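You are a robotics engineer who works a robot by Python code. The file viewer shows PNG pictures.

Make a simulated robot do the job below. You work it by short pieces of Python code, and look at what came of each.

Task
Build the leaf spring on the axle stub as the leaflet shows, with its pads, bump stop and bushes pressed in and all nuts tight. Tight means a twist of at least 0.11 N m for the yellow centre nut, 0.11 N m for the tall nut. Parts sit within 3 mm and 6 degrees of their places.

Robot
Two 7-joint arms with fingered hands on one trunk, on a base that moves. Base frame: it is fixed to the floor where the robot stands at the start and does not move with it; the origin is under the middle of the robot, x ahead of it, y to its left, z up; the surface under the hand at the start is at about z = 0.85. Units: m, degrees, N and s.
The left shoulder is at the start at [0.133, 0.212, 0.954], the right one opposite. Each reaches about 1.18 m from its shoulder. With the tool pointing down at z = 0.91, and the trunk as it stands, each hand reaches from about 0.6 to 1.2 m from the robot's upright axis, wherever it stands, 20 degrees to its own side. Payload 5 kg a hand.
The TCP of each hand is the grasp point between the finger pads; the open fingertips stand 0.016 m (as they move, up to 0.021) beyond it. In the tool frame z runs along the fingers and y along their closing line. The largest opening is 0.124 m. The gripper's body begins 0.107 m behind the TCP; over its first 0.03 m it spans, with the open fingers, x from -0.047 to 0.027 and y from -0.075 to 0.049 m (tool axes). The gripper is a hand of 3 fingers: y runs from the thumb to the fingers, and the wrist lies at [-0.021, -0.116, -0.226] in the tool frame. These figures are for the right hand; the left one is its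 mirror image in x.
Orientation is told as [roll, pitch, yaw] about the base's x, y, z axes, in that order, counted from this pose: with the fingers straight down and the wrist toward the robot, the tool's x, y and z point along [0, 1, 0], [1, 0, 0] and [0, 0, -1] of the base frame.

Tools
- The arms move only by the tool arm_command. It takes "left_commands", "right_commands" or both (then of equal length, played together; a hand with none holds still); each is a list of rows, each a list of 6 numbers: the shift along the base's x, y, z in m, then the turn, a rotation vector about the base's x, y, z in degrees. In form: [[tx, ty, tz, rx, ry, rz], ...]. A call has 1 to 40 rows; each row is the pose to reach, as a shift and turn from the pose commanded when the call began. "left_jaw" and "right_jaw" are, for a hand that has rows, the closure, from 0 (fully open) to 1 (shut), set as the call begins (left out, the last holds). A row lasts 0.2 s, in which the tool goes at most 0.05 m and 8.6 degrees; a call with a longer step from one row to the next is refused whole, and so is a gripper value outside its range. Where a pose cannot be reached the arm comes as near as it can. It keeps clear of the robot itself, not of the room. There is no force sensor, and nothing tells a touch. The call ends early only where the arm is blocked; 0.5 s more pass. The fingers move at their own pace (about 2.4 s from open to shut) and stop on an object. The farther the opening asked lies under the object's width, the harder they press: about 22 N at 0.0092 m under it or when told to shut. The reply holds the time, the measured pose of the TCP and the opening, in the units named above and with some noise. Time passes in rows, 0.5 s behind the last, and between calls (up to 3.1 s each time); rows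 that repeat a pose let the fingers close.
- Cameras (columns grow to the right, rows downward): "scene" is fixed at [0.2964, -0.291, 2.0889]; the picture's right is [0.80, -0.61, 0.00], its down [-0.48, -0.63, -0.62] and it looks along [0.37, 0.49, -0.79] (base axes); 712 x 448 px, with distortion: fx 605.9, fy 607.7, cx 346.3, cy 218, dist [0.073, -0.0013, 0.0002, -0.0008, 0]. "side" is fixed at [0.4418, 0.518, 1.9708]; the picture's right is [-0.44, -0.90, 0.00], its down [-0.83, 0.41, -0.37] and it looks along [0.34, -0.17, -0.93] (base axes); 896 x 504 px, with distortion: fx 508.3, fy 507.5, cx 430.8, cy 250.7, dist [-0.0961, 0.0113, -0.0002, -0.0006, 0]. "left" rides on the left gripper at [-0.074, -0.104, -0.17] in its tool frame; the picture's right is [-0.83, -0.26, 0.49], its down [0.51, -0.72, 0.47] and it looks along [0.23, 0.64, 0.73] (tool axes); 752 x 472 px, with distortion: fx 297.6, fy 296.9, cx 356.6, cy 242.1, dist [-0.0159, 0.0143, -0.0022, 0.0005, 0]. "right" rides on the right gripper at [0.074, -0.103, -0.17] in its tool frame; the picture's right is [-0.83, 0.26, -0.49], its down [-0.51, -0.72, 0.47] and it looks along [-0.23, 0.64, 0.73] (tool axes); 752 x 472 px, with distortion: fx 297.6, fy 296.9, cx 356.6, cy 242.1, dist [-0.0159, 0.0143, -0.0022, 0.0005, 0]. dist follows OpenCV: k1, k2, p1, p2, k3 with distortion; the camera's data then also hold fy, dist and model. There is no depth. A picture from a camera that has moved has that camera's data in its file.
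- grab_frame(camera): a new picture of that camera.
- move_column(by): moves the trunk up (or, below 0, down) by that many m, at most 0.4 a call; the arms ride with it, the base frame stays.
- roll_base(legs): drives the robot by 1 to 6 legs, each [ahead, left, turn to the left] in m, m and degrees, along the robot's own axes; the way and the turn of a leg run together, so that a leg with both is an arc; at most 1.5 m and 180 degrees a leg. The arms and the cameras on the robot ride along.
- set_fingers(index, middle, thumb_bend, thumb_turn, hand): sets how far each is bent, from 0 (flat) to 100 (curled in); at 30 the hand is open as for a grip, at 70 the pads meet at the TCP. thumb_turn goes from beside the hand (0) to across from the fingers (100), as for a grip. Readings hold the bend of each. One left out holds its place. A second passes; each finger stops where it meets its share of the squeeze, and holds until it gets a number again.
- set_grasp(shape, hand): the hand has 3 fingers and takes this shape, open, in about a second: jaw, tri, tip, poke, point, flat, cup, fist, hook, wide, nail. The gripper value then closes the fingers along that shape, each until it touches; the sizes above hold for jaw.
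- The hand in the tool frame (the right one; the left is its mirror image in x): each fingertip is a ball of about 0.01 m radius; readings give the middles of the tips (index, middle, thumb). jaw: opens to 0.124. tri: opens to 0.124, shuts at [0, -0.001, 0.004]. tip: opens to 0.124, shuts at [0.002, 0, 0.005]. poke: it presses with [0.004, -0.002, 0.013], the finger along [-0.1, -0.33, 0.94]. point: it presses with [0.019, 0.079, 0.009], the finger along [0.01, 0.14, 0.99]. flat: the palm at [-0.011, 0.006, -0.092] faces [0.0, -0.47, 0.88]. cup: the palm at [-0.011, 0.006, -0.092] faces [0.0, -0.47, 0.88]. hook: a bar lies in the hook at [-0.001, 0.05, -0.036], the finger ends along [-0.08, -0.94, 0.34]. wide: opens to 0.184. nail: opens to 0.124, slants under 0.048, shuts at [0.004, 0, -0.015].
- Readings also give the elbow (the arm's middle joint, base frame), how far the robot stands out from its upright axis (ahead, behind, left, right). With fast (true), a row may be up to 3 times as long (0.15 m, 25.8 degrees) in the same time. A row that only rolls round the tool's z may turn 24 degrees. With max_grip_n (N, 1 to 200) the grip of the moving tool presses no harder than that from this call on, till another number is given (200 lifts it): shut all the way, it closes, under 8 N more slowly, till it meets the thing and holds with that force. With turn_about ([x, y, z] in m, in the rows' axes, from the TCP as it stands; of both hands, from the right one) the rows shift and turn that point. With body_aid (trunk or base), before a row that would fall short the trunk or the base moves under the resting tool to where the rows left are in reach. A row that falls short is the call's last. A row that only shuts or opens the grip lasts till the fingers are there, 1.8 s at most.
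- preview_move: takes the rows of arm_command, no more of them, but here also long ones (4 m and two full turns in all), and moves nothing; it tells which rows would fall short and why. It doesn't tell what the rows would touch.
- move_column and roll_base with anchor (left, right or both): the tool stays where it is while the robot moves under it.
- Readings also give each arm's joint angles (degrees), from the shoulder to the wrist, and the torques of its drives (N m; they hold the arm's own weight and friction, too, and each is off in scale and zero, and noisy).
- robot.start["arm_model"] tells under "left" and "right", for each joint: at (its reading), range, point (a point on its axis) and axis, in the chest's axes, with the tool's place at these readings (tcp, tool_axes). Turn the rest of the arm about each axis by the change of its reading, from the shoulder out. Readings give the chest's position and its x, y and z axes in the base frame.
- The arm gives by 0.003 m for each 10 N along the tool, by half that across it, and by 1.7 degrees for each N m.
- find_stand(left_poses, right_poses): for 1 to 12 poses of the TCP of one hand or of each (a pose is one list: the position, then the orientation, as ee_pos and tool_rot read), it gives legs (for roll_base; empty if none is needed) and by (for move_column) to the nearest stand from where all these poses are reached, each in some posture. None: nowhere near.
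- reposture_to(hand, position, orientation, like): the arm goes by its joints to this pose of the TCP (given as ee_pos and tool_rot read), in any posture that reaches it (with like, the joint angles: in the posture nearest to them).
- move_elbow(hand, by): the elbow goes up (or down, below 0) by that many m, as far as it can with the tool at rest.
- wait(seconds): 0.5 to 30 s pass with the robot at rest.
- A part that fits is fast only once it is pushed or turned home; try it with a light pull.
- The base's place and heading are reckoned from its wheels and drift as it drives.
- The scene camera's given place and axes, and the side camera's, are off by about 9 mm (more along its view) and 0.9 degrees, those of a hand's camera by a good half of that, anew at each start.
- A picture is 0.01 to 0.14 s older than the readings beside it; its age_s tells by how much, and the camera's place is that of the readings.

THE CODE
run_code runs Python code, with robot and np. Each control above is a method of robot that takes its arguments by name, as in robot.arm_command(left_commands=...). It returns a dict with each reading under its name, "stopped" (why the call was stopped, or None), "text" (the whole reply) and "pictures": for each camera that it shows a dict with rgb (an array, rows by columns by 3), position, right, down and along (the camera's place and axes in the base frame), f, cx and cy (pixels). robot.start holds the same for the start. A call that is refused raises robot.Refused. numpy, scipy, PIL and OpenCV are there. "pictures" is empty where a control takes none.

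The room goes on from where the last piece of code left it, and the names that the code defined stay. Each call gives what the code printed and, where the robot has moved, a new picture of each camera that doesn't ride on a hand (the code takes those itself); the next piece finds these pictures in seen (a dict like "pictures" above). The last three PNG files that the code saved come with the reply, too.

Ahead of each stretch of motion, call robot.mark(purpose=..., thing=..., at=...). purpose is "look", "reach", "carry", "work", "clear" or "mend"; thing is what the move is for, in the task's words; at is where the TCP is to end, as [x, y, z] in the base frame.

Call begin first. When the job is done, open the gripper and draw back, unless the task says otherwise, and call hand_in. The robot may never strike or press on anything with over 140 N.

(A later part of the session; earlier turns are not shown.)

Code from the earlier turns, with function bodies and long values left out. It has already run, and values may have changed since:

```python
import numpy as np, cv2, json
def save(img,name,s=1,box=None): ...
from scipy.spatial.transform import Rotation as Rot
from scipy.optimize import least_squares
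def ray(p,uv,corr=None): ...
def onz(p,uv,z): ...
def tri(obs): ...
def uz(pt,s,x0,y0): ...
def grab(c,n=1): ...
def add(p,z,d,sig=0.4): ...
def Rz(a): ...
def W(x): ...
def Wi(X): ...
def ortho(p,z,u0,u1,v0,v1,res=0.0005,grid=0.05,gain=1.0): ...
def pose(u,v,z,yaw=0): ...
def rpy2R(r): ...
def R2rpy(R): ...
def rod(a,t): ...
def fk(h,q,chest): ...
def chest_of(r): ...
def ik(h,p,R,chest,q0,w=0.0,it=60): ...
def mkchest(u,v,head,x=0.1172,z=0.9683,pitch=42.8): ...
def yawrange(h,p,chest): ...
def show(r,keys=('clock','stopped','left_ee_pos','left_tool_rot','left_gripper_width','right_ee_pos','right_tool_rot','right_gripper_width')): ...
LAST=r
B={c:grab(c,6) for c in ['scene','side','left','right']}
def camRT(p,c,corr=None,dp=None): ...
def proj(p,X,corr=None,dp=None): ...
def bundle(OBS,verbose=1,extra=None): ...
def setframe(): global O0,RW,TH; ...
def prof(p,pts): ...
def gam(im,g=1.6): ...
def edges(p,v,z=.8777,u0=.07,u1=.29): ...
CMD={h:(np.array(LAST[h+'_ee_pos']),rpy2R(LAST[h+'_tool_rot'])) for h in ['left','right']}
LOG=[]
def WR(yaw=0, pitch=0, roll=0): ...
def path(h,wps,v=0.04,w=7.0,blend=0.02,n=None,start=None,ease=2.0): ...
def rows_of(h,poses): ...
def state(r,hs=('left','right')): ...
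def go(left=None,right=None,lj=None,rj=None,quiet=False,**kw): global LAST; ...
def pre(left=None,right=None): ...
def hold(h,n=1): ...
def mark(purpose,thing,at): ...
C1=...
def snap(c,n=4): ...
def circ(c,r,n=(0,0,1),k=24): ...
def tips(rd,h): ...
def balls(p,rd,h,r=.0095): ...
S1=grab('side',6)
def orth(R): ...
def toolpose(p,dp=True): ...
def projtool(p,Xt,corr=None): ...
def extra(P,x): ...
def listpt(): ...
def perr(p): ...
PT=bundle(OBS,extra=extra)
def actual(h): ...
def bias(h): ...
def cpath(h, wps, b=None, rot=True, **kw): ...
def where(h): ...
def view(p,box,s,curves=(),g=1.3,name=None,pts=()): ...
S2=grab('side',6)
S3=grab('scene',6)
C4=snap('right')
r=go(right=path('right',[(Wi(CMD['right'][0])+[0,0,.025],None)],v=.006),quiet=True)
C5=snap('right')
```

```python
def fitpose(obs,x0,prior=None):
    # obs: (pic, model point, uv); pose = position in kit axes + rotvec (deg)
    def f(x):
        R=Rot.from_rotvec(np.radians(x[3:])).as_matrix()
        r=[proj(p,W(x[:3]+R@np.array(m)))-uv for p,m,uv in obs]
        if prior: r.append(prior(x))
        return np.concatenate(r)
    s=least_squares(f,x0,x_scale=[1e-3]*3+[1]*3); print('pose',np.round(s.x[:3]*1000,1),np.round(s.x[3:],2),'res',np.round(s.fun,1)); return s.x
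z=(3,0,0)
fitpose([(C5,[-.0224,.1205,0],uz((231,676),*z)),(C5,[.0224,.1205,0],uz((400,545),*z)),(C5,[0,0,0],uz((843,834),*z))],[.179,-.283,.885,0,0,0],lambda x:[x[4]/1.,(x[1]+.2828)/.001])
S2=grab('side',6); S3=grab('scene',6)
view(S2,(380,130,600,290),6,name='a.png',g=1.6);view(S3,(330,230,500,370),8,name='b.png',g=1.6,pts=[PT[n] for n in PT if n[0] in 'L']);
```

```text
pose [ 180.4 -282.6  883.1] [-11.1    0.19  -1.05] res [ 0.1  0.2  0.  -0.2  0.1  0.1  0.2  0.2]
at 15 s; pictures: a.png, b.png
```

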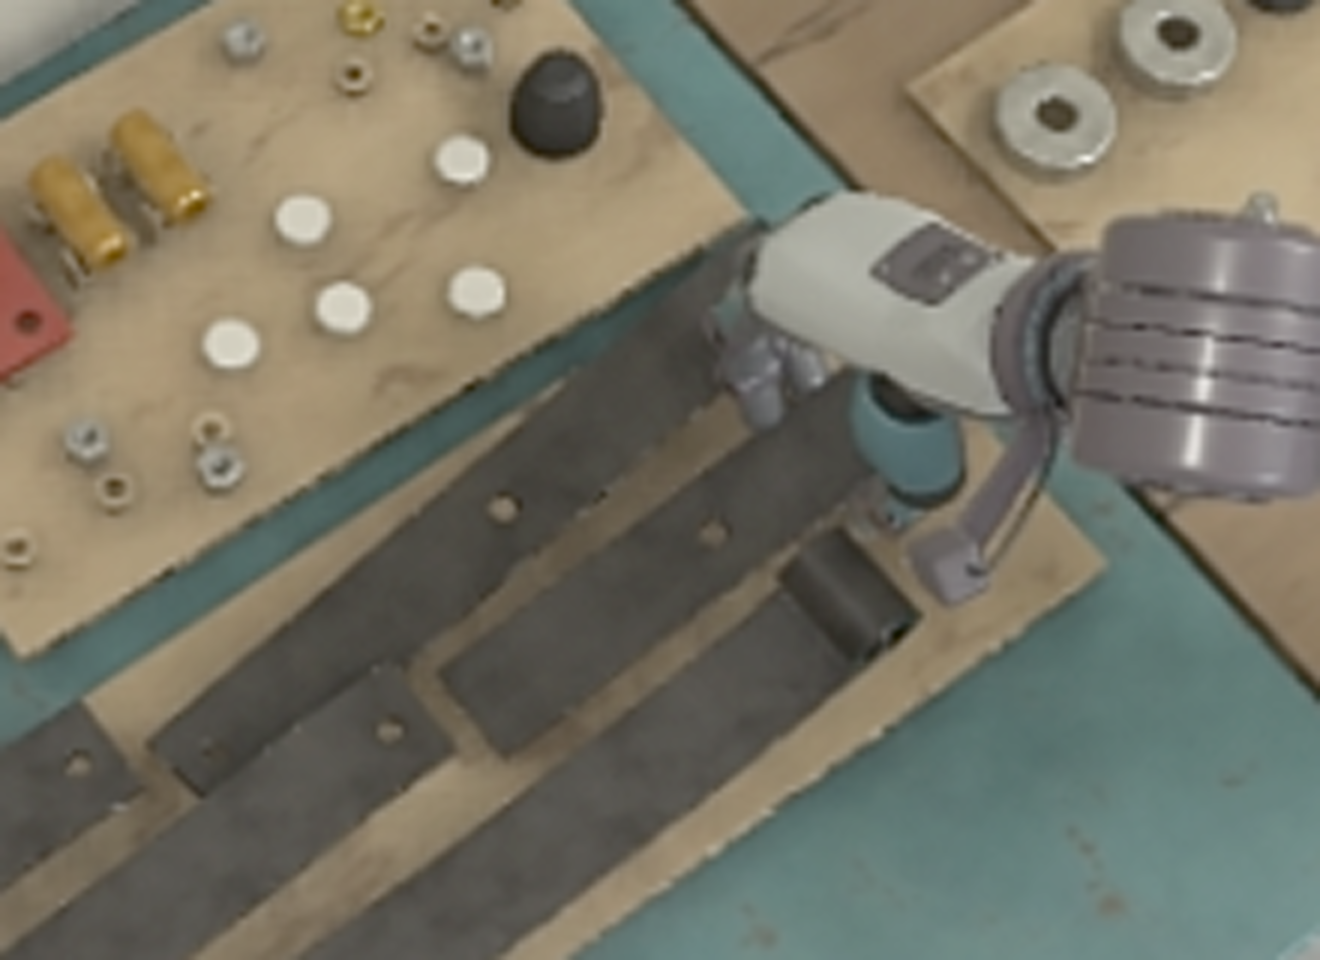

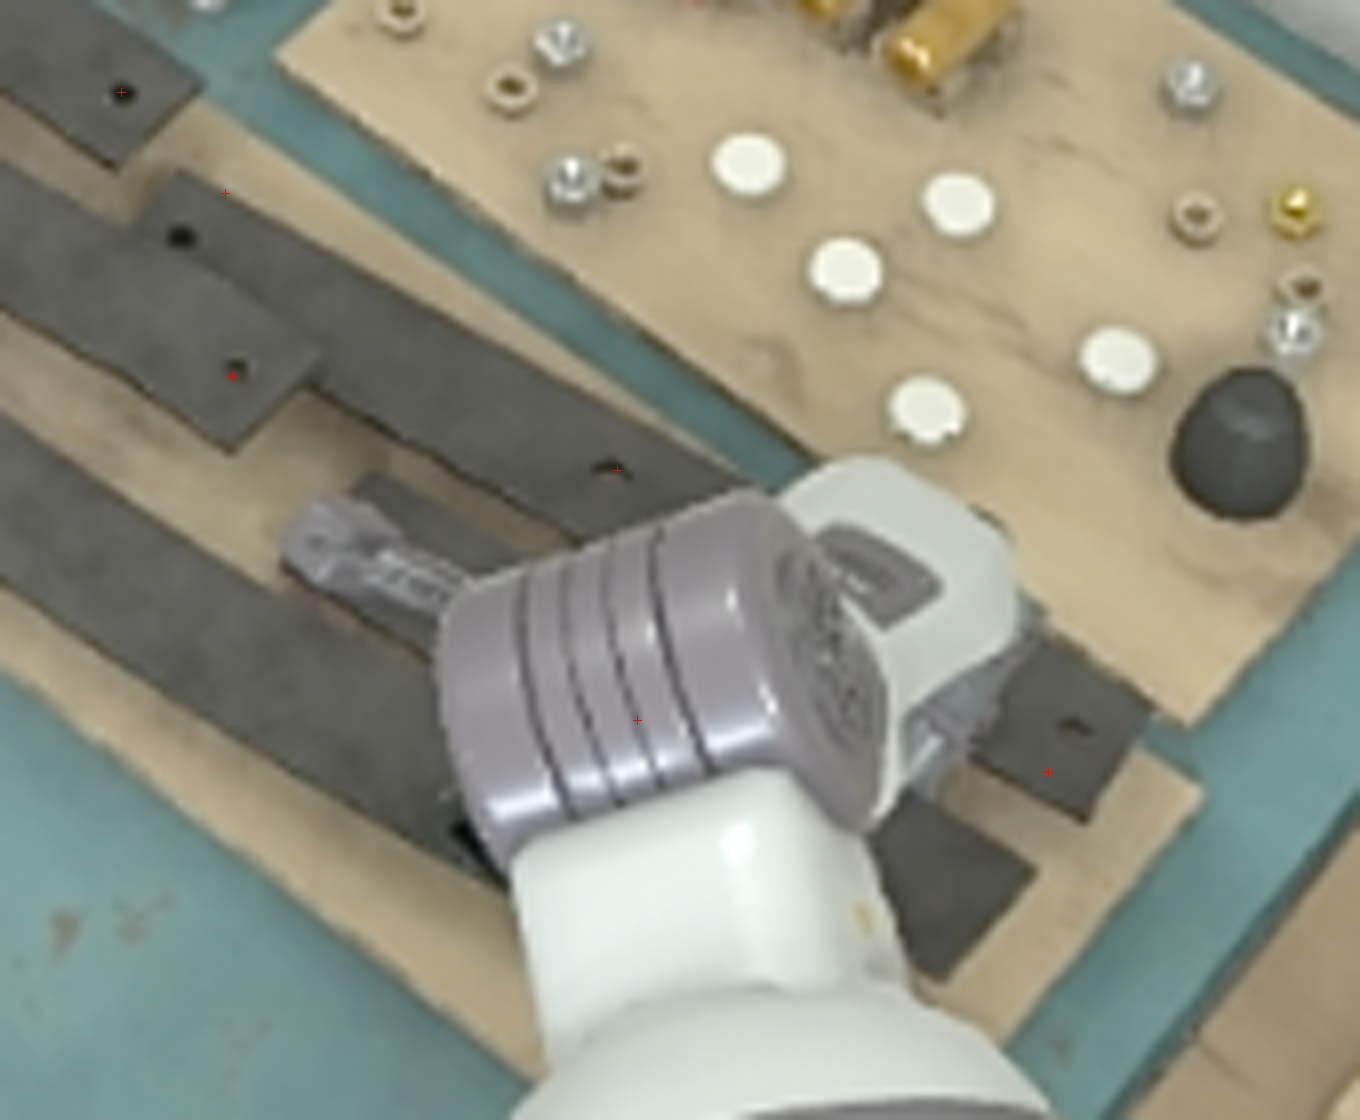

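```python
def intool(p,X): pos,R=toolpose(p); return (np.asarray(X)-pos)@R
print('IP cap',intool(C1,tri([(C1,uz((208,860),5,290,190)),(S1,uz((420,770),10,490,130))])))
print('idx DIP cap',intool(C1,tri([(C1,uz((335,260),5,290,190)),(S1,uz((135,512),10,490,130))])))
print('idx PIP cap',intool(C1,tri([(C1,uz((442,110),5,290,190)),(S1,uz((117,410),10,490,130))])))
pos,R=toolpose(C5)
def toolgrid(p,pos,R,x,box,s,name):
    cs=[]
    for y in np.arange(-.08,.081,.02): cs.append(pos+np.array([[x,y,z] for z in np.arange(-.12,.021,.005)])@R.T)
    return view(p,box,s,cs,name=name,g=1.6)
pl,Rl=toolpose(B['left'])
# the left hand as the scene camera saw it, mapped on the hand's own y-z plane
def toolplane(p,pos,R,x,res=.0003):
    ys=np.arange(-.11,.11,res);zs=np.arange(-.14,.03,res);Y,Z=np.meshgrid(ys,zs)
    uv=proj(p,pos+np.stack([np.full(Y.size,x),Y.ravel(),Z.ravel()],1)@R.T).astype(np.float32)
    im=np.ascontiguousarray(gam(cv2.remap(p['rgb'],uv[:,0].reshape(Y.shape),uv[:,1].reshape(Y.shape),cv2.INTER_CUBIC),1.4))
    for y in np.arange(-.1,.101,.02):
        for z in np.arange(-.12,.021,.02): cv2.circle(im,(int((y+.11)/res),int((z+.14)/res)),2 if abs(y)>1e-6 and abs(z)>1e-6 else 4,(255,255,0),-1)
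    return im
save(np.hstack([toolplane(S2,pos,R,0.0),toolplane(S2,pos,R,0.015)]),'a.png')
view(S2,(495,160,570,245),14,balls(S2,C5['rd'],'right'),name='b.png',g=1.8);
```

```text
IP cap [ 0.0044 -0.0394 -0.0005]
idx DIP cap [ 0.0189  0.0449 -0.0088]
idx PIP cap [ 0.0192  0.0574 -0.0347]
at 15 s; pictures: a.png, b.png
```

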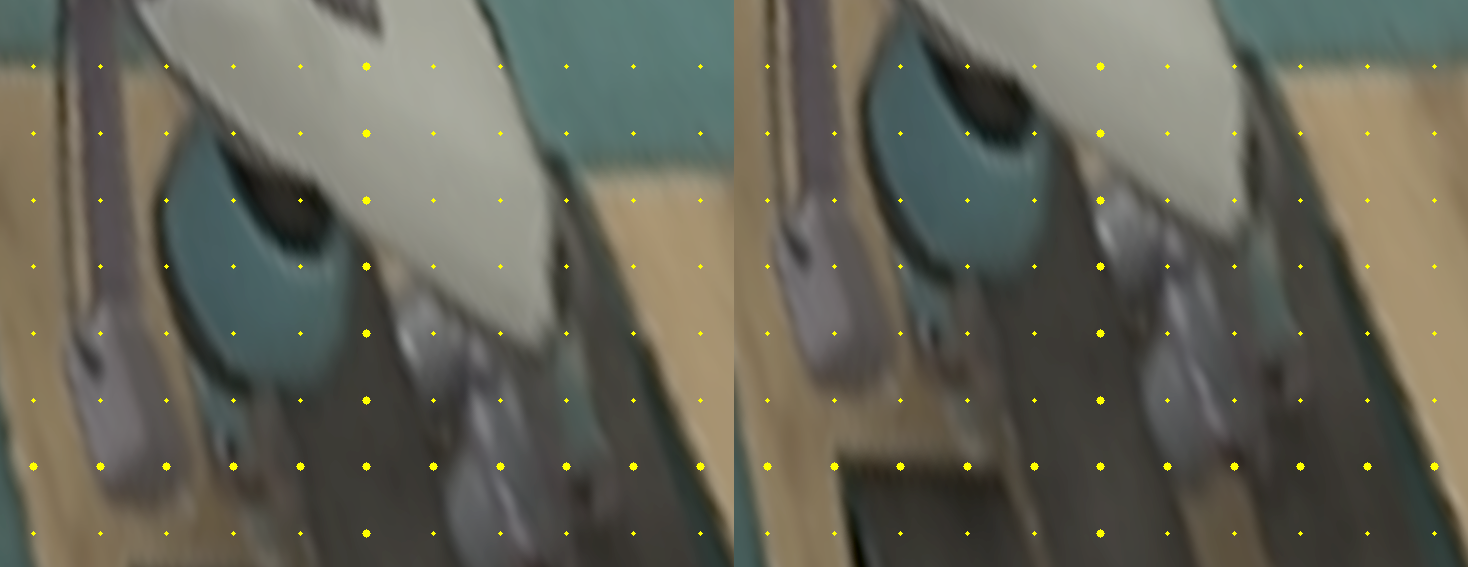

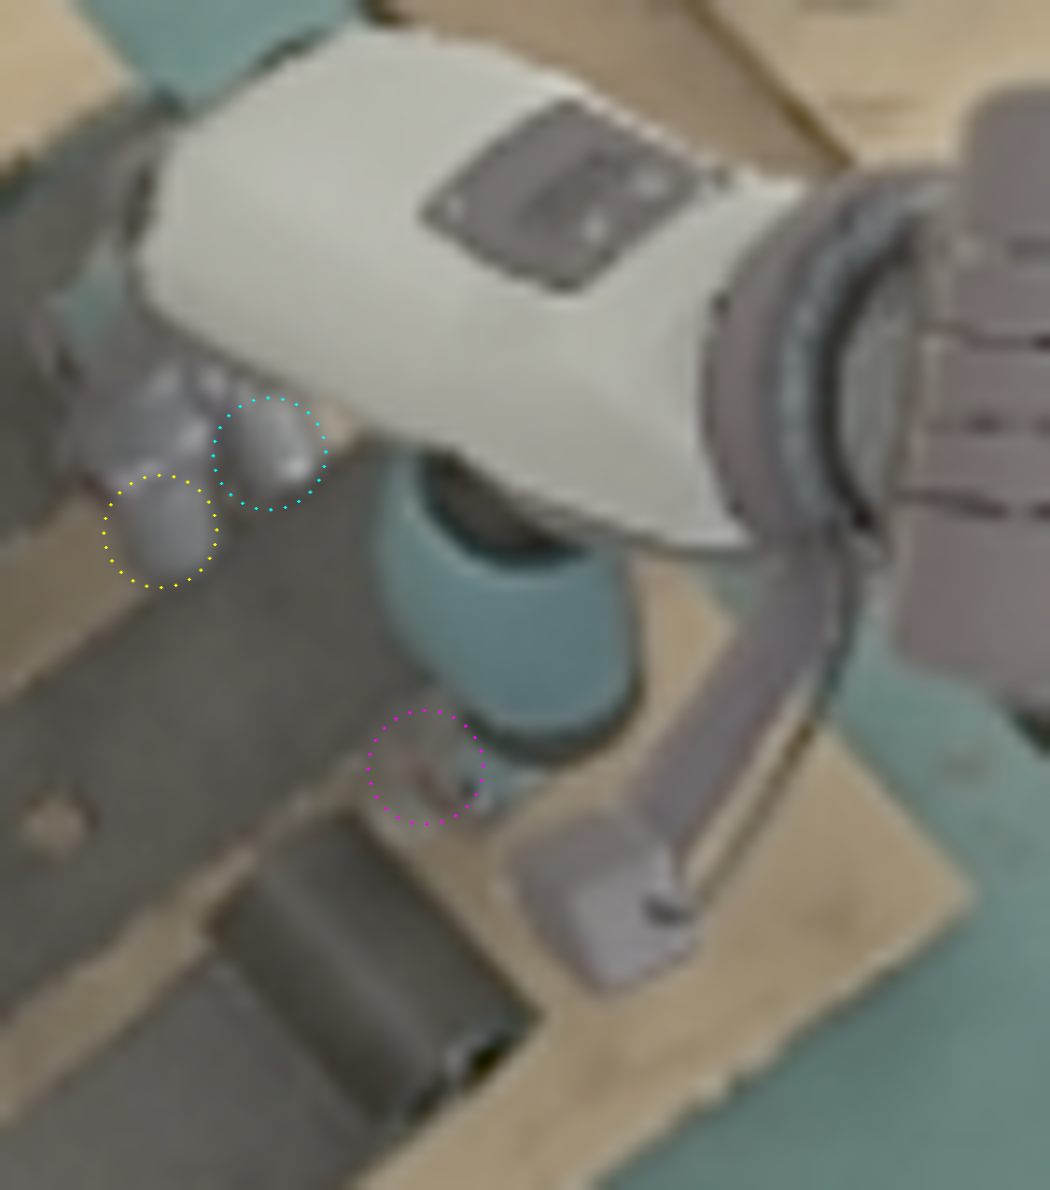

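```python
zs=(6,380,130);zc=(8,330,230)
print('L2l',Wi(tri([(S2,uz((212,752),*zs)),(S3,uz((181,237),*zc))])),'L2c',Wi(tri([(S2,uz((505,508),*zs)),(S3,uz((607,470),*zc)),(C5,uz((734,558),3,0,0))])),'L2r',Wi(onz(S3,uz((1075,730),*zc),.8768)))
print('L4r',Wi(tri([(S2,uz((390,730),*zs)),(S3,uz((236,369),*zc)),(C5,uz((69,354),3,0,0))])),Wi(PT['L4r']))
save(ortho(C5,.8703,0.13,0.29,-0.37,-0.12,0.0002,0.01,gain=2.2),'a.png')
```

```text
L2l [ 0.2224 -0.0725  0.8752] L2c [ 0.2385 -0.226   0.8777] L2r [ 0.2585 -0.3804  0.8768]
L4r [ 0.1832 -0.1271  0.8991] [ 0.1802 -0.1278  0.8994]
at 15 s; pictures: a.png
```

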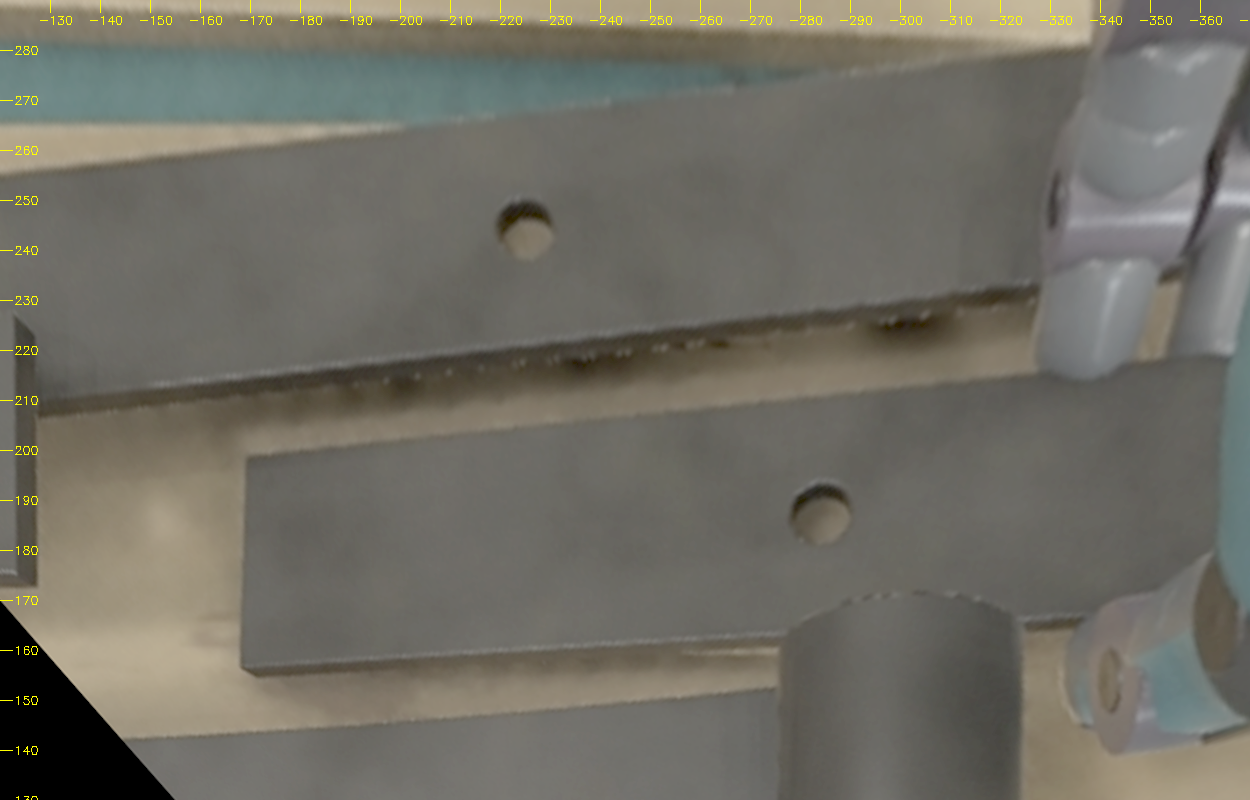

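```python
for uv in [(531,145),(582,197)]: print('other tray corner',Wi(onz(S2,uv,.856)))
print('bench joint',Wi(onz(S2,uz((830,150),*zs),.85)),Wi(onz(S2,uz((1250,620),*zs),.85)))
```

```text
other tray corner [ 0.2996 -0.4947  0.856 ]
other tray corner [ 0.1099 -0.4987  0.856 ]
bench joint [ 0.2997 -0.4516  0.85  ] [ 0.0306 -0.4472  0.85  ]
at 15 s; pictures: none, as the robot has not moved
```

```python
mark('mend','shortest leaf: slide it clear of the eye to grip its middle',[.170,-.395,.873])
pp=path('right',[([.178,-.342,.884],WR(-1,0,0)),([.172,-.380,.882],WR(0,0,0)),([.171,-.395,.8735],WR(0,0,7))],v=.008,w=2,blend=.008)
r=go(right=pp,quiet=True); where('right'); state(r,['right']); print(r['right_joint torques'],r['right_fingertips'])
C6=snap('right')
view(C6,(0,60,450,440),3,balls(C6,LAST,'right'),name='a.png',pts=[PT[n] for n in PT if n[0] in 'prLt'],g=1.6);
```

```text
right true [ 168.3 -396.6  876. ] rpy [ 6.99 -0.5   0.  ] off cmd [-2.7 -1.6  2.5]
right t 18.4 at [ 168.3 -396.   875.5] err [-2.7 -1.   2. ] [-0.   -0.5  -0.06] w 0.0395 bend [58.0, 57.0, 57.0, 100.0] elb [-0.31 -0.7   1.06]
   right joints allow a turn about the tool's z of [140.0, -200.0]
[25.82, 8.97, 19.86, -3.55, -0.38, -0.24, -0.44] [[0.0083, 0.0299, 0.005], [-0.0148, 0.0294, 0.004], [-0.0001, -0.0303, 0.0025]]
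at 18 s; pictures: scene, side, a.png
```

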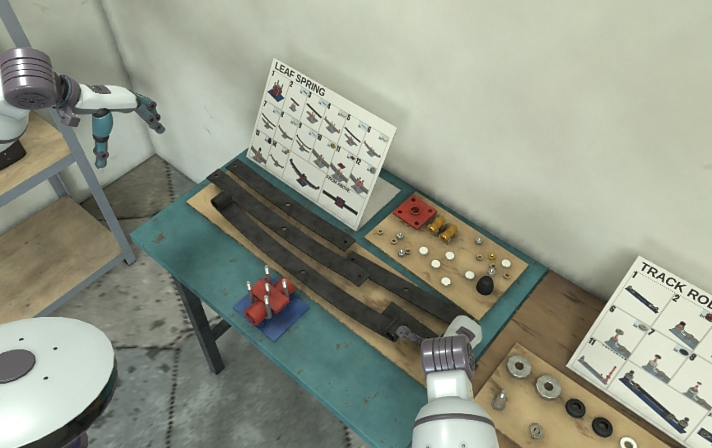

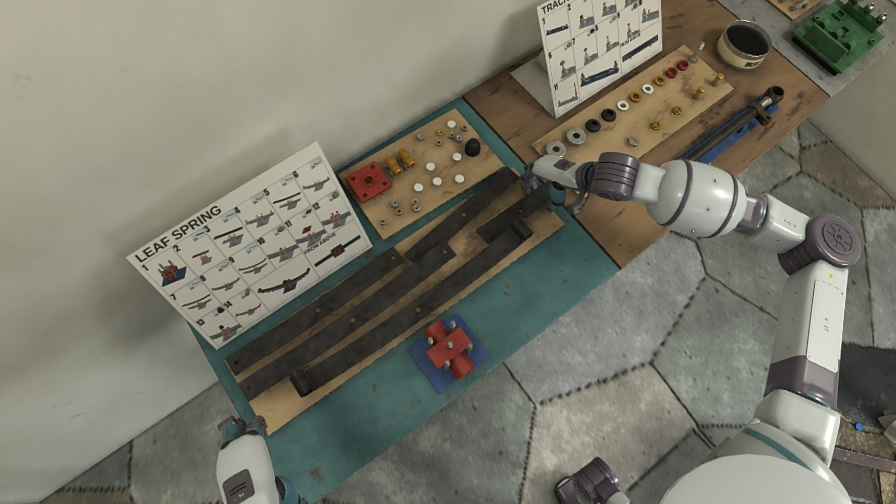

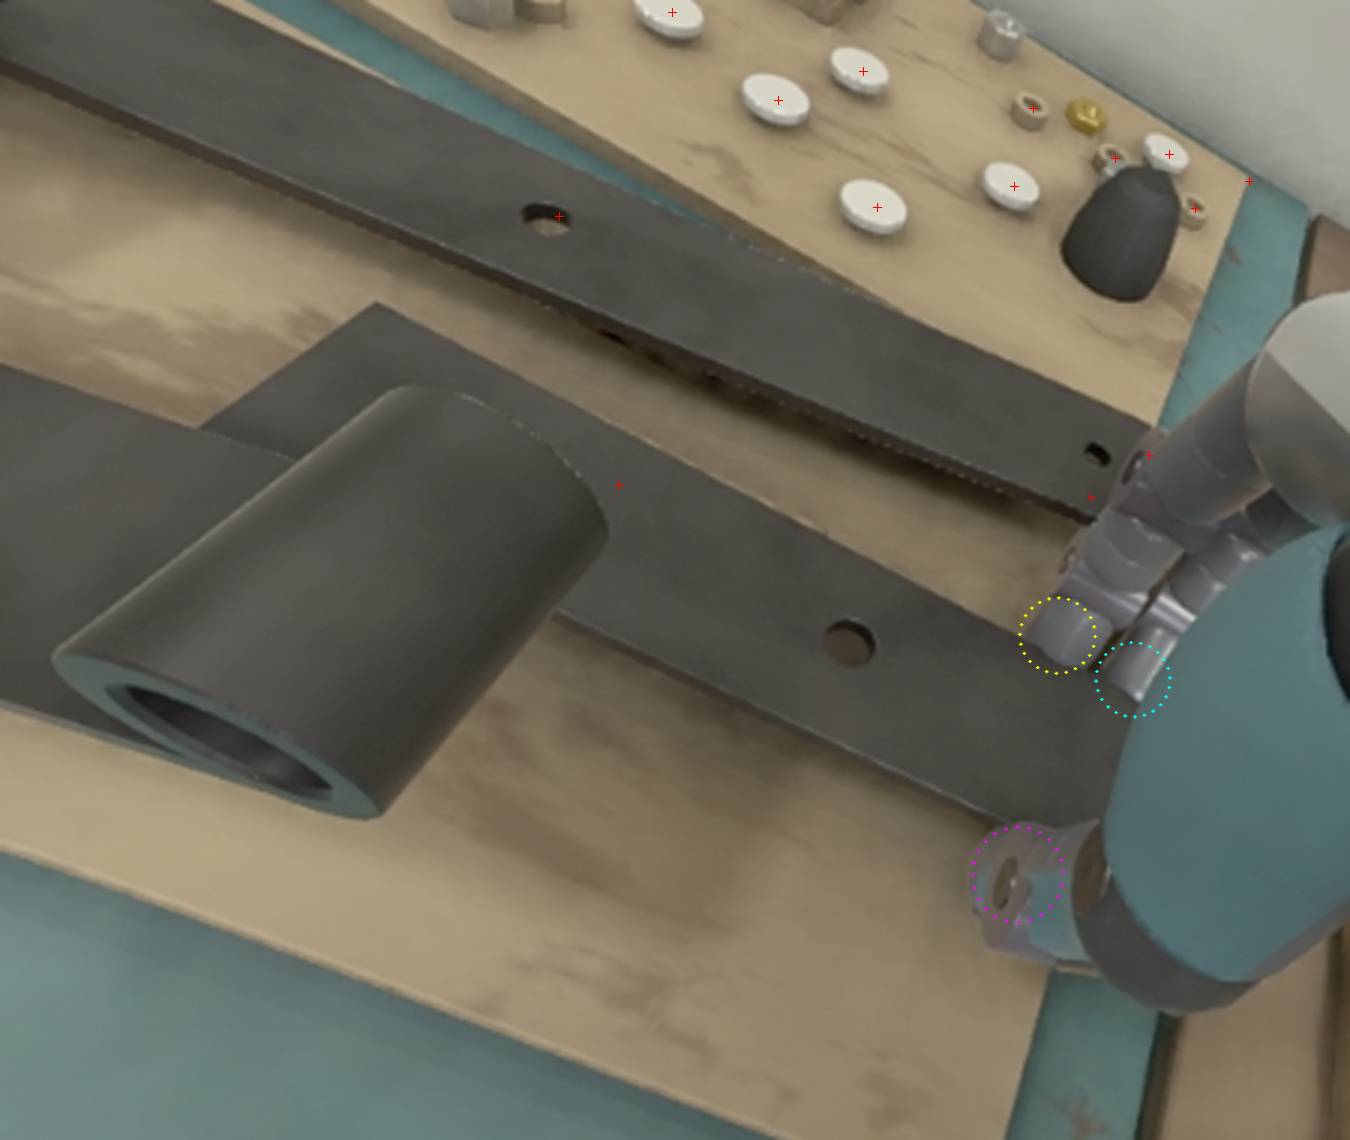

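```python
def seg(a,b,n=12): 
    a=np.array(a,float);b=np.array(b,float);return a+np.linspace(0,1,n)[:,None]*(b-a)
def arc(c,r,a0=0,a1=360,n=24,e1=(1,0,0),e2=(0,1,0)):
    t=np.radians(np.linspace(a0,a1,n,endpoint=(a1-a0)<360)); return np.array(c,float)+r*(np.outer(np.cos(t),e1)+np.outer(np.sin(t),e2))
def place(x,M): return W(x[:3]+np.asarray(M)@Rot.from_rotvec(np.radians(x[3:6])).as_matrix().T)
def limg(p):
    if 'L_' not in p: p['L_']=cv2.GaussianBlur(np.sqrt(p['rgb'].astype(np.float32)),(0,0),.5)
    return p['L_']
def edgefit(items,x0,prior=None,rng=(4,2.5,1.5,1.5),scale=None,minmag=.12,quiet=False):
    # items: (pic, fn(x)->world polyline[, sign]); finds image edges along the normals
    x=np.array(x0,float); scale=scale if scale is not None else ([1e-3]*3+[1]*3+[1e-3]*9)[:len(x)]
    for k in rng:
        M=[]
        for it in items:
            p,fn=it[:2]; uv=proj(p,fn(x)); t=np.gradient(uv,axis=0); t/=np.linalg.norm(t,axis=1)[:,None]+1e-9; n=np.c_[t[:,1],-t[:,0]]
            s=np.arange(-k-.5,k+.51,.1); Q=(uv[:,None]+s[None,:,None]*n[:,None]).astype(np.float32)
            I=np.mean([cv2.remap(limg(p),Q[...,0]+np.float32(d)*t[:,None,0].astype(np.float32),Q[...,1]+np.float32(d)*t[:,None,1].astype(np.float32),cv2.INTER_CUBIC) for d in(-.7,0,.7)],0)
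            G=I[:,10:]-I[:,:-10]; g=np.linalg.norm(G,axis=2)
            if len(it)>2 and it[2] is not None: g=it[2](G)
            sc=s[5:-5]; j=np.argmax(g*np.exp(-.5*(sc/(1.2*k))**2),1); 
            j2=np.array([max(0,a-3)+np.argmax(gg[max(0,a-3):a+4]) for a,gg in zip(j,g)])
            mg=g[np.arange(len(j)),j2]; ok=(mg>minmag)&(j2>0)&(j2<len(sc)-1)&(uv[:,0]>2)&(uv[:,1]>2)&(uv[:,0]<p['rgb'].shape[1]-3)&(uv[:,1]<p['rgb'].shape[0]-3)
            M.append((p,fn,uv+sc[j2][:,None]*n,n,ok))
        def f(y):
            r=[(((proj(p,fn(y))-q)*n).sum(1)*ok)/.35 for p,fn,q,n,ok in M]
            if prior: r.append(np.array(prior(y),float))
            return np.concatenate(r)
        s_=least_squares(f,x,x_scale=scale,loss='cauchy'); x=s_.x
    if not quiet:
        sd=np.sqrt(np.diag(np.linalg.pinv(s_.jac.T@s_.jac)))
        print('fit',np.round(x/np.array(scale),2),'sd',np.round(sd/np.array(scale),2),'rms',[ (round(float(np.median(np.abs(((proj(p,fn(x))-q)*n).sum(1))[ok])),2) if ok.any() else None,int(ok.sum())) for p,fn,q,n,ok in M])
    return x
def shown(p,items,x,box,s,name=None,g=1.6): return view(p,box,s,[it[1](x) for it in items if it[0] is p],name=name,g=g)
HW=.0224
def mk(p,M,sign=None): return (p,lambda x,M=np.array(M):place(x,M),sign)
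z=(3,0,60)
x=fitpose([(C6,[HW,.1205,0],uz((377,303),*z)),(C6,[0,0,0],uz((849,643),*z)),(C6,[-HW,-.04,0],uz((960,802),*z))],[.168,-.343,.873,4,0,0],lambda x:[x[4]/.3,(x[1]+.343)/.003])
it=[mk(C6,seg([HW,.115,0],[HW,.105,0],4)),mk(C6,seg([HW,.06,0],[HW,-.03,0],20)),mk(C6,seg([HW-.002,.1205,0],[-.012,.1205,0],12)),mk(C6,seg([-HW,.04,0],[-HW,-.04,0],20)),mk(C6,arc([0,0,0],.0056))]
x=edgefit(it,x,lambda x:[x[4]/.5],rng=(6,4,2,1.5)); shown(C6,it,x,(50,140,400,380),4,'a.png');
```

```text
pose [ 175.4 -341.8  861.2] [ 8.87 -0.02  3.46] res [ 0.2 -0.3 -1.2  0.9  1.  -0.6 -0.1  0.4]
fit [ 168.51 -342.58  875.55    2.65   -0.15    0.57] sd [0.29 0.12 0.54 0.26 0.28 0.15] rms [(0.1, 4), (0.07, 20), (0.03, 12), (0.08, 20), (0.18, 24)]
at 18 s; pictures: a.png
```

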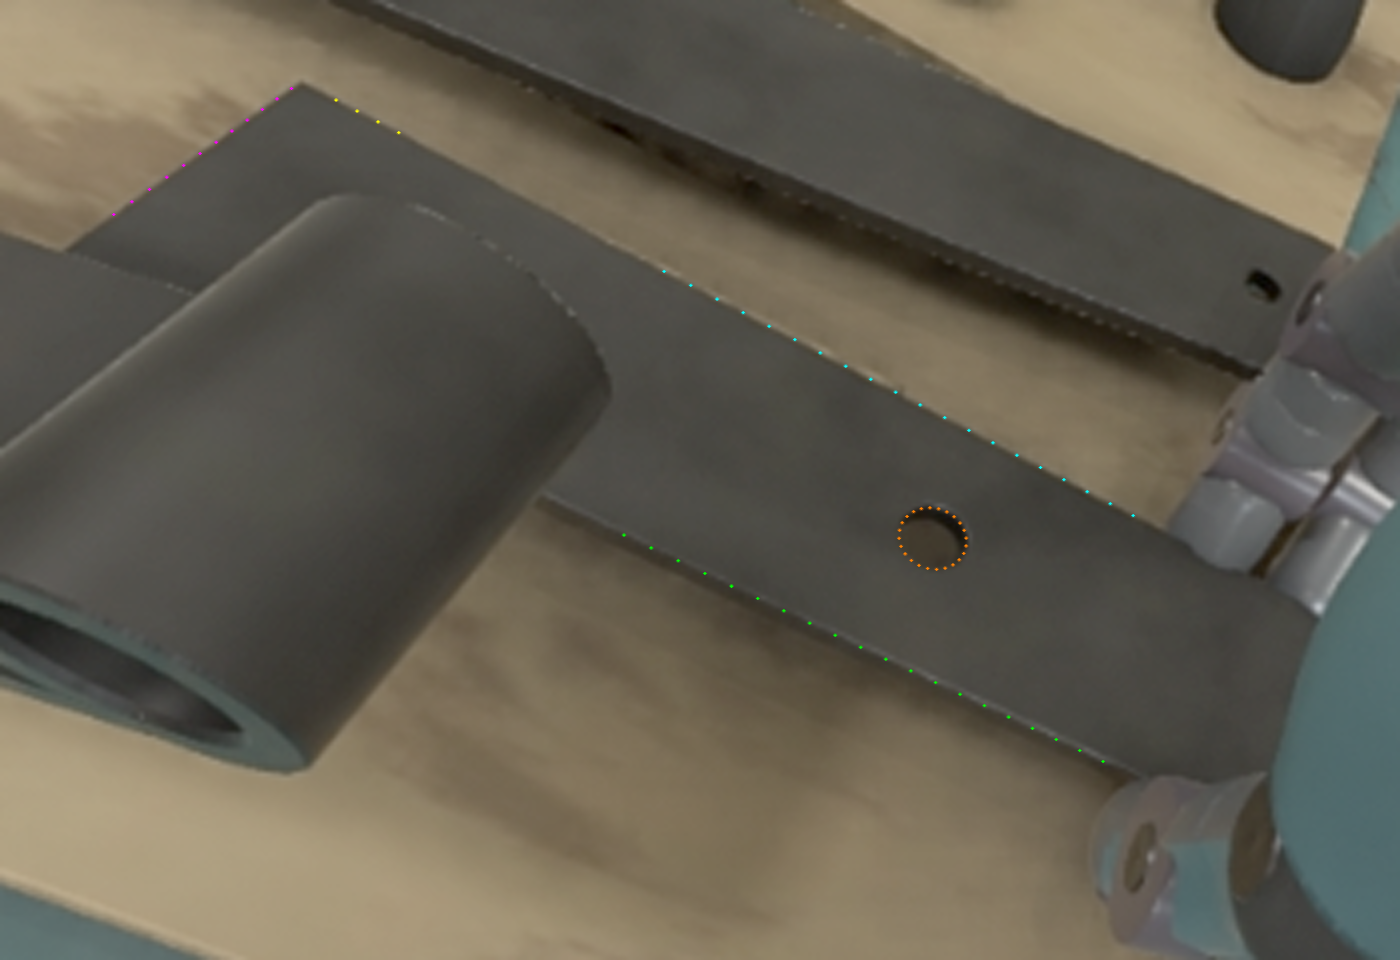

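```python
def jaw(w): return float(np.clip(1-w/.1236,0,1))
r=go(right=path('right',[(Wi(CMD['right'][0])+[.001,0,.002],None)],n=3),rj=jaw(.053),quiet=True); where('right'); state(r,['right']); print(r['right_joint torques'],r['right_fingertips'])
C7=snap('right')
def l1items(p): return [mk(p,seg([HW,.115,0],[HW,.105,0],4)),mk(p,seg([HW,.06,0],[HW,-.03,0],20)),mk(p,seg([HW-.002,.1205,0],[-.012,.1205,0],12)),mk(p,seg([-HW,.04,0],[-HW,-.04,0],20)),mk(p,arc([0,0,0],.0056))]
it=l1items(C7)
x=edgefit(it,x,lambda x:[x[4]/.5],rng=(12,8,6,4,2,1.5)); shown(C7,it,x,(50,120,400,380),4,'a.png');
```

```text
right true [ 169.5 -395.9  878.4] rpy [ 7.   -0.3  -0.16] off cmd [-2.5 -0.9  2.9]
right t 20.3 at [ 168.7 -396.3  877.4] err [-3.3 -1.3  1.9] [-0.   -0.2  -0.16] w 0.0561 bend [53.0, 50.0, 52.0, 100.0] elb [-0.31 -0.7   1.06]
   right joints allow a turn about the tool's z of [140.0, -200.0]
[26.76, 7.61, 20.31, -3.23, -0.44, 0.61, -0.41] [[0.0075, 0.0361, 0.0046], [-0.015, 0.0417, 0.0049], [-0.0007, -0.0372, 0.0037]]
fit [ 168.76 -342.38  874.31    8.74   -0.56    0.02] sd [0.25 0.1  0.49 0.29 0.29 0.16] rms [(0.05, 4), (0.06, 20), (0.02, 12), (0.07, 20), (0.23, 24)]
at 20 s; pictures: scene, side, a.png
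```

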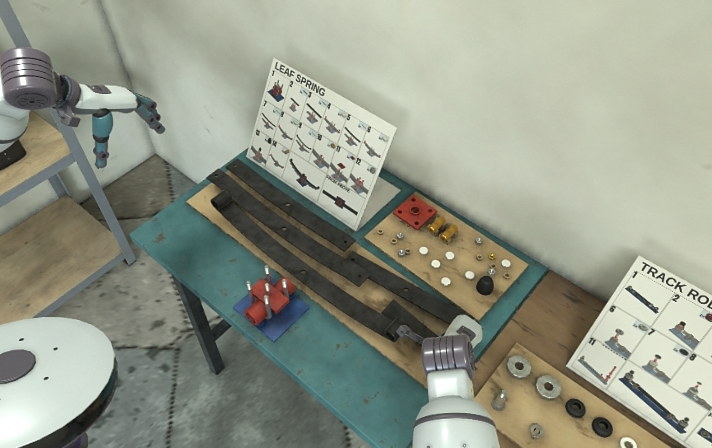

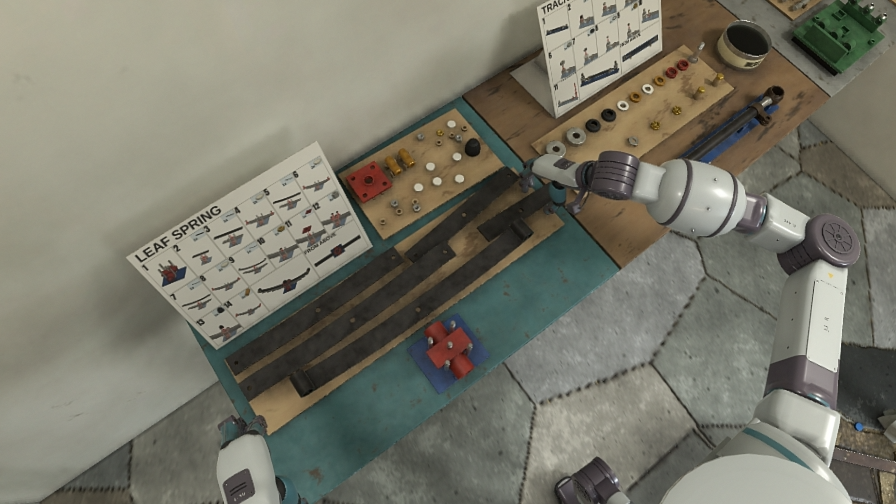

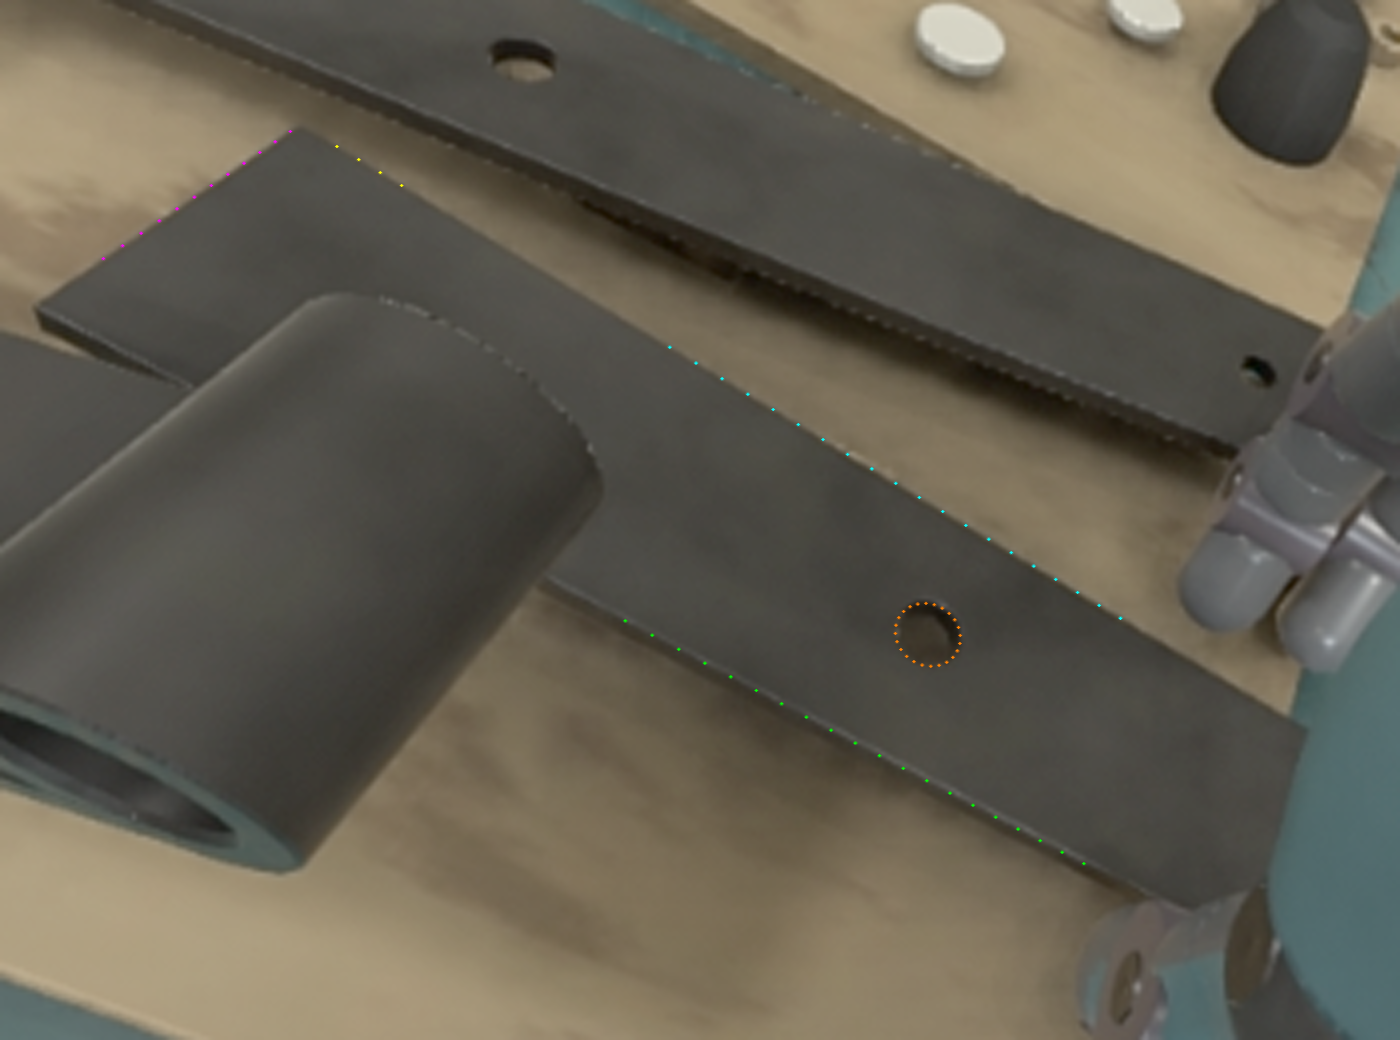

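```python
pp=path('right',[([.170,-.385,.881],WR(0,0,8)),([.170,-.350,.880],WR(0,0,8.7)),([.170,-.338,.8765],WR(0,0,8.7))],v=.012,w=2,blend=.008)
r=go(right=pp,quiet=True); where('right'); state(r,['right']); print(r['right_joint torques'],r['right_fingertips'])
C8=snap('right')
def l1items(p,v0=-.0): return [mk(p,seg([HW,.115,0],[HW,.03,0],24)),mk(p,seg([HW-.002,.1205,0],[-HW+.002,.1205,0],12)),mk(p,seg([-HW,.115,0],[-HW,.07,0],16)),mk(p,arc([0,0,0],.0056,20,200,12))]
it=l1items(C8)
x8=edgefit(it,x,lambda y:[y[4]/.5,(y[2]-x[2])/.0005],rng=(4,2,1.5)); view(C8,(50,120,450,420),3.5,[i[1](x8) for i in it]+balls(C8,LAST,'right'),name='a.png',g=1.6); print('leaf in tool',intool(C8,W(x8[:3]))*1000)
```

```text
right true [ 167.2 -340.2  877.9] rpy [ 8.76 -0.35 -0.26] off cmd [-2.8 -2.2  1.4]
right t 22.1 at [ 169.4 -340.3  877.3] err [-0.6 -2.3  0.8] [ 0.2  -0.3  -0.36] w 0.0542 bend [53.0, 53.0, 52.0, 100.0] elb [-0.28 -0.68  1.06]
   right joints allow a turn about the tool's z of [130.0, -200.0]
[27.72, 7.4, 20.35, -2.8, -0.36, 0.77, -0.34] [[0.0075, 0.0361, 0.0046], [-0.0156, 0.0362, 0.0045], [-0.0007, -0.0372, 0.0037]]
fit [ 167.53 -343.87  873.9     9.03   -0.03    0.35] sd [0.28 0.12 0.46 0.47 0.29 0.28] rms [(0.0, 24), (0.09, 12), (0.2, 10), (0.11, 12)]
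leaf in tool [-4.2147  0.3198  3.4422]
at 22 s; pictures: scene, side, a.png
```

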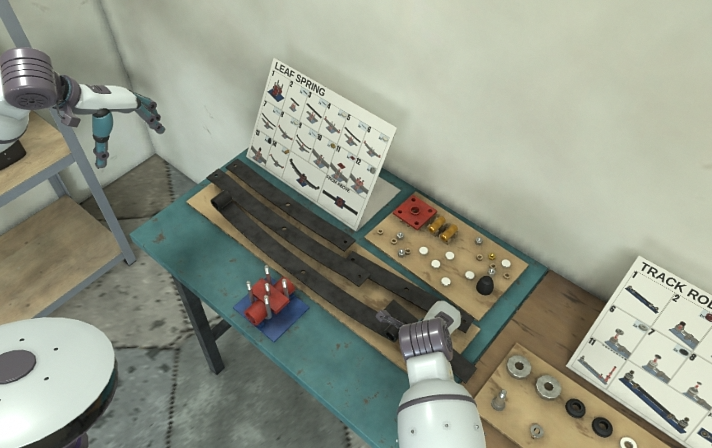

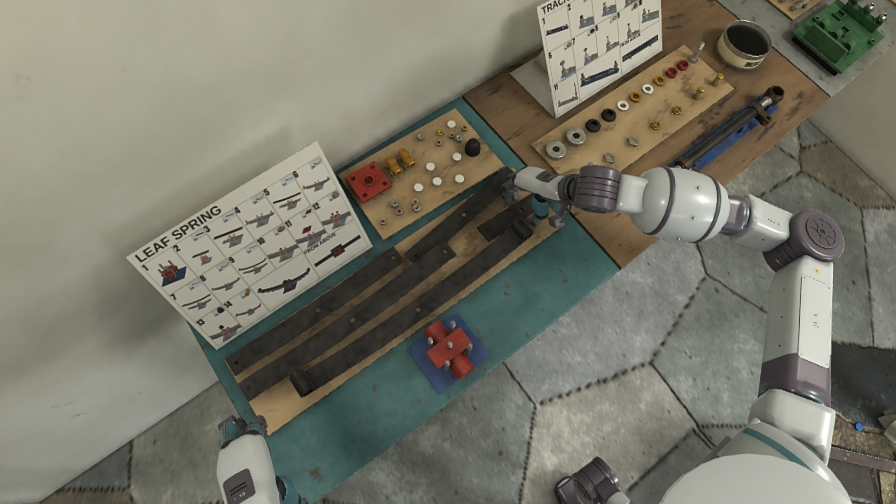

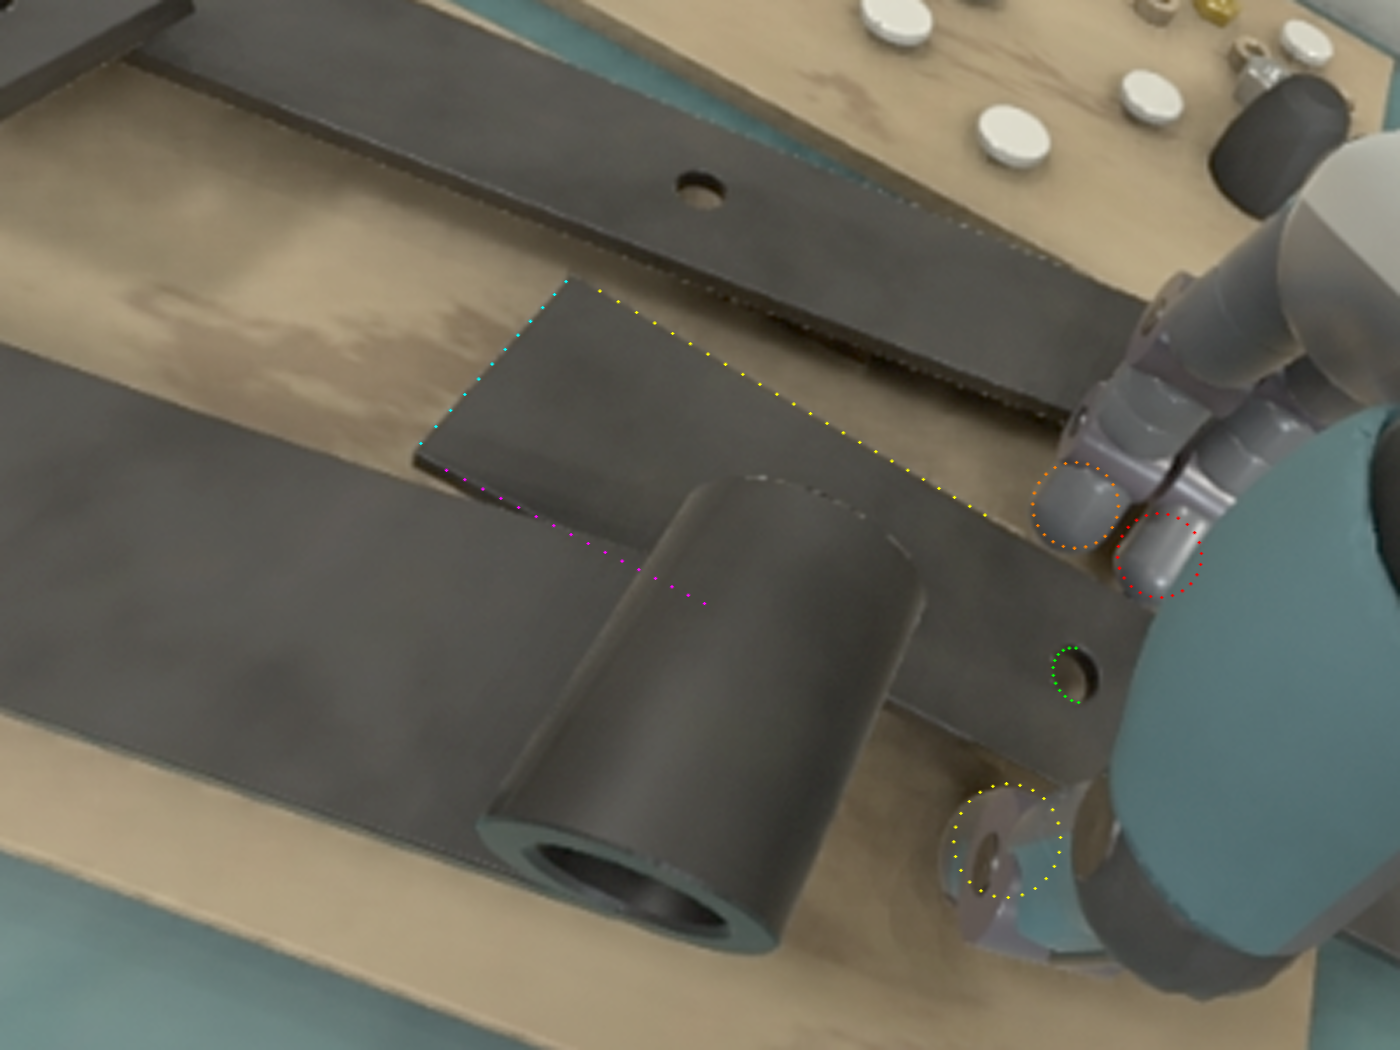

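```python
r=go(right=path('right',[(Wi(CMD['right'][0])+[0,0.0003,-.003],None)],n=2),quiet=True); where('right'); print(r['right_joint torques'])
r=go(right=hold('right',1),rj=1.0,quiet=True); where('right'); state(r,['right']); print(r['right_joint torques'],r['right_fingertips'])
C9=snap('right')
def l1items(p): return [mk(p,seg([HW,.115,0],[HW,.03,0],24)),mk(p,seg([HW-.002,.1205,0],[-HW+.002,.1205,0],12)),mk(p,seg([-HW,.117,0],[-HW,.108,0],4)),mk(p,seg([-HW,.035,0],[-HW,.015,0],8)),mk(p,arc([0,0,0],.0056))]
it=l1items(C9); x9=edgefit(it,x8,lambda y:[y[4]/1,(y[2]-x8[2])/.002],rng=(5,3,2,1.5)); print('leaf in tool',intool(C9,W(x9[:3]))*1000)
view(C9,(200,200,450,420),4,[i[1](x9) for i in it]+balls(C9,LAST,'right'),name='a.png',g=1.6);
```

```text
right true [ 168.  -339.9  876.4] rpy [ 8.69 -0.58 -0.29] off cmd [-2.  -2.2  2.9]
[24.54, 7.38, 17.62, -2.38, 0.09, 0.51, -0.39]
right true [ 169.2 -338.2  876.9] rpy [ 8.78 -0.7  -0.16] off cmd [-0.8 -0.5  3.4]
right t 24.4 at [ 169.4 -338.9  876.3] err [-0.6 -1.2  2.8] [ 0.2  -0.7  -0.16] w 0.0414 bend [56.0, 58.0, 57.0, 100.0] elb [-0.28 -0.68  1.05]
   right joints allow a turn about the tool's z of [130.0, -200.0]
[24.04, 7.0, 17.13, -1.66, 0.55, -0.46, -0.49] [[0.0082, 0.0311, 0.0054], [-0.0143, 0.0295, 0.0041], [0.0009, -0.0302, 0.0034]]
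fit [ 170.59 -343.32  872.33    9.69   -0.52   -1.5 ] sd [0.21 0.14 0.39 0.53 0.29 0.3 ] rms [(0.12, 23), (0.14, 12), (0.1, 4), (0.09, 7), (0.27, 24)]
leaf in tool [-5.7483  1.3491  3.7162]
at 24 s; pictures: scene, side, a.png
```

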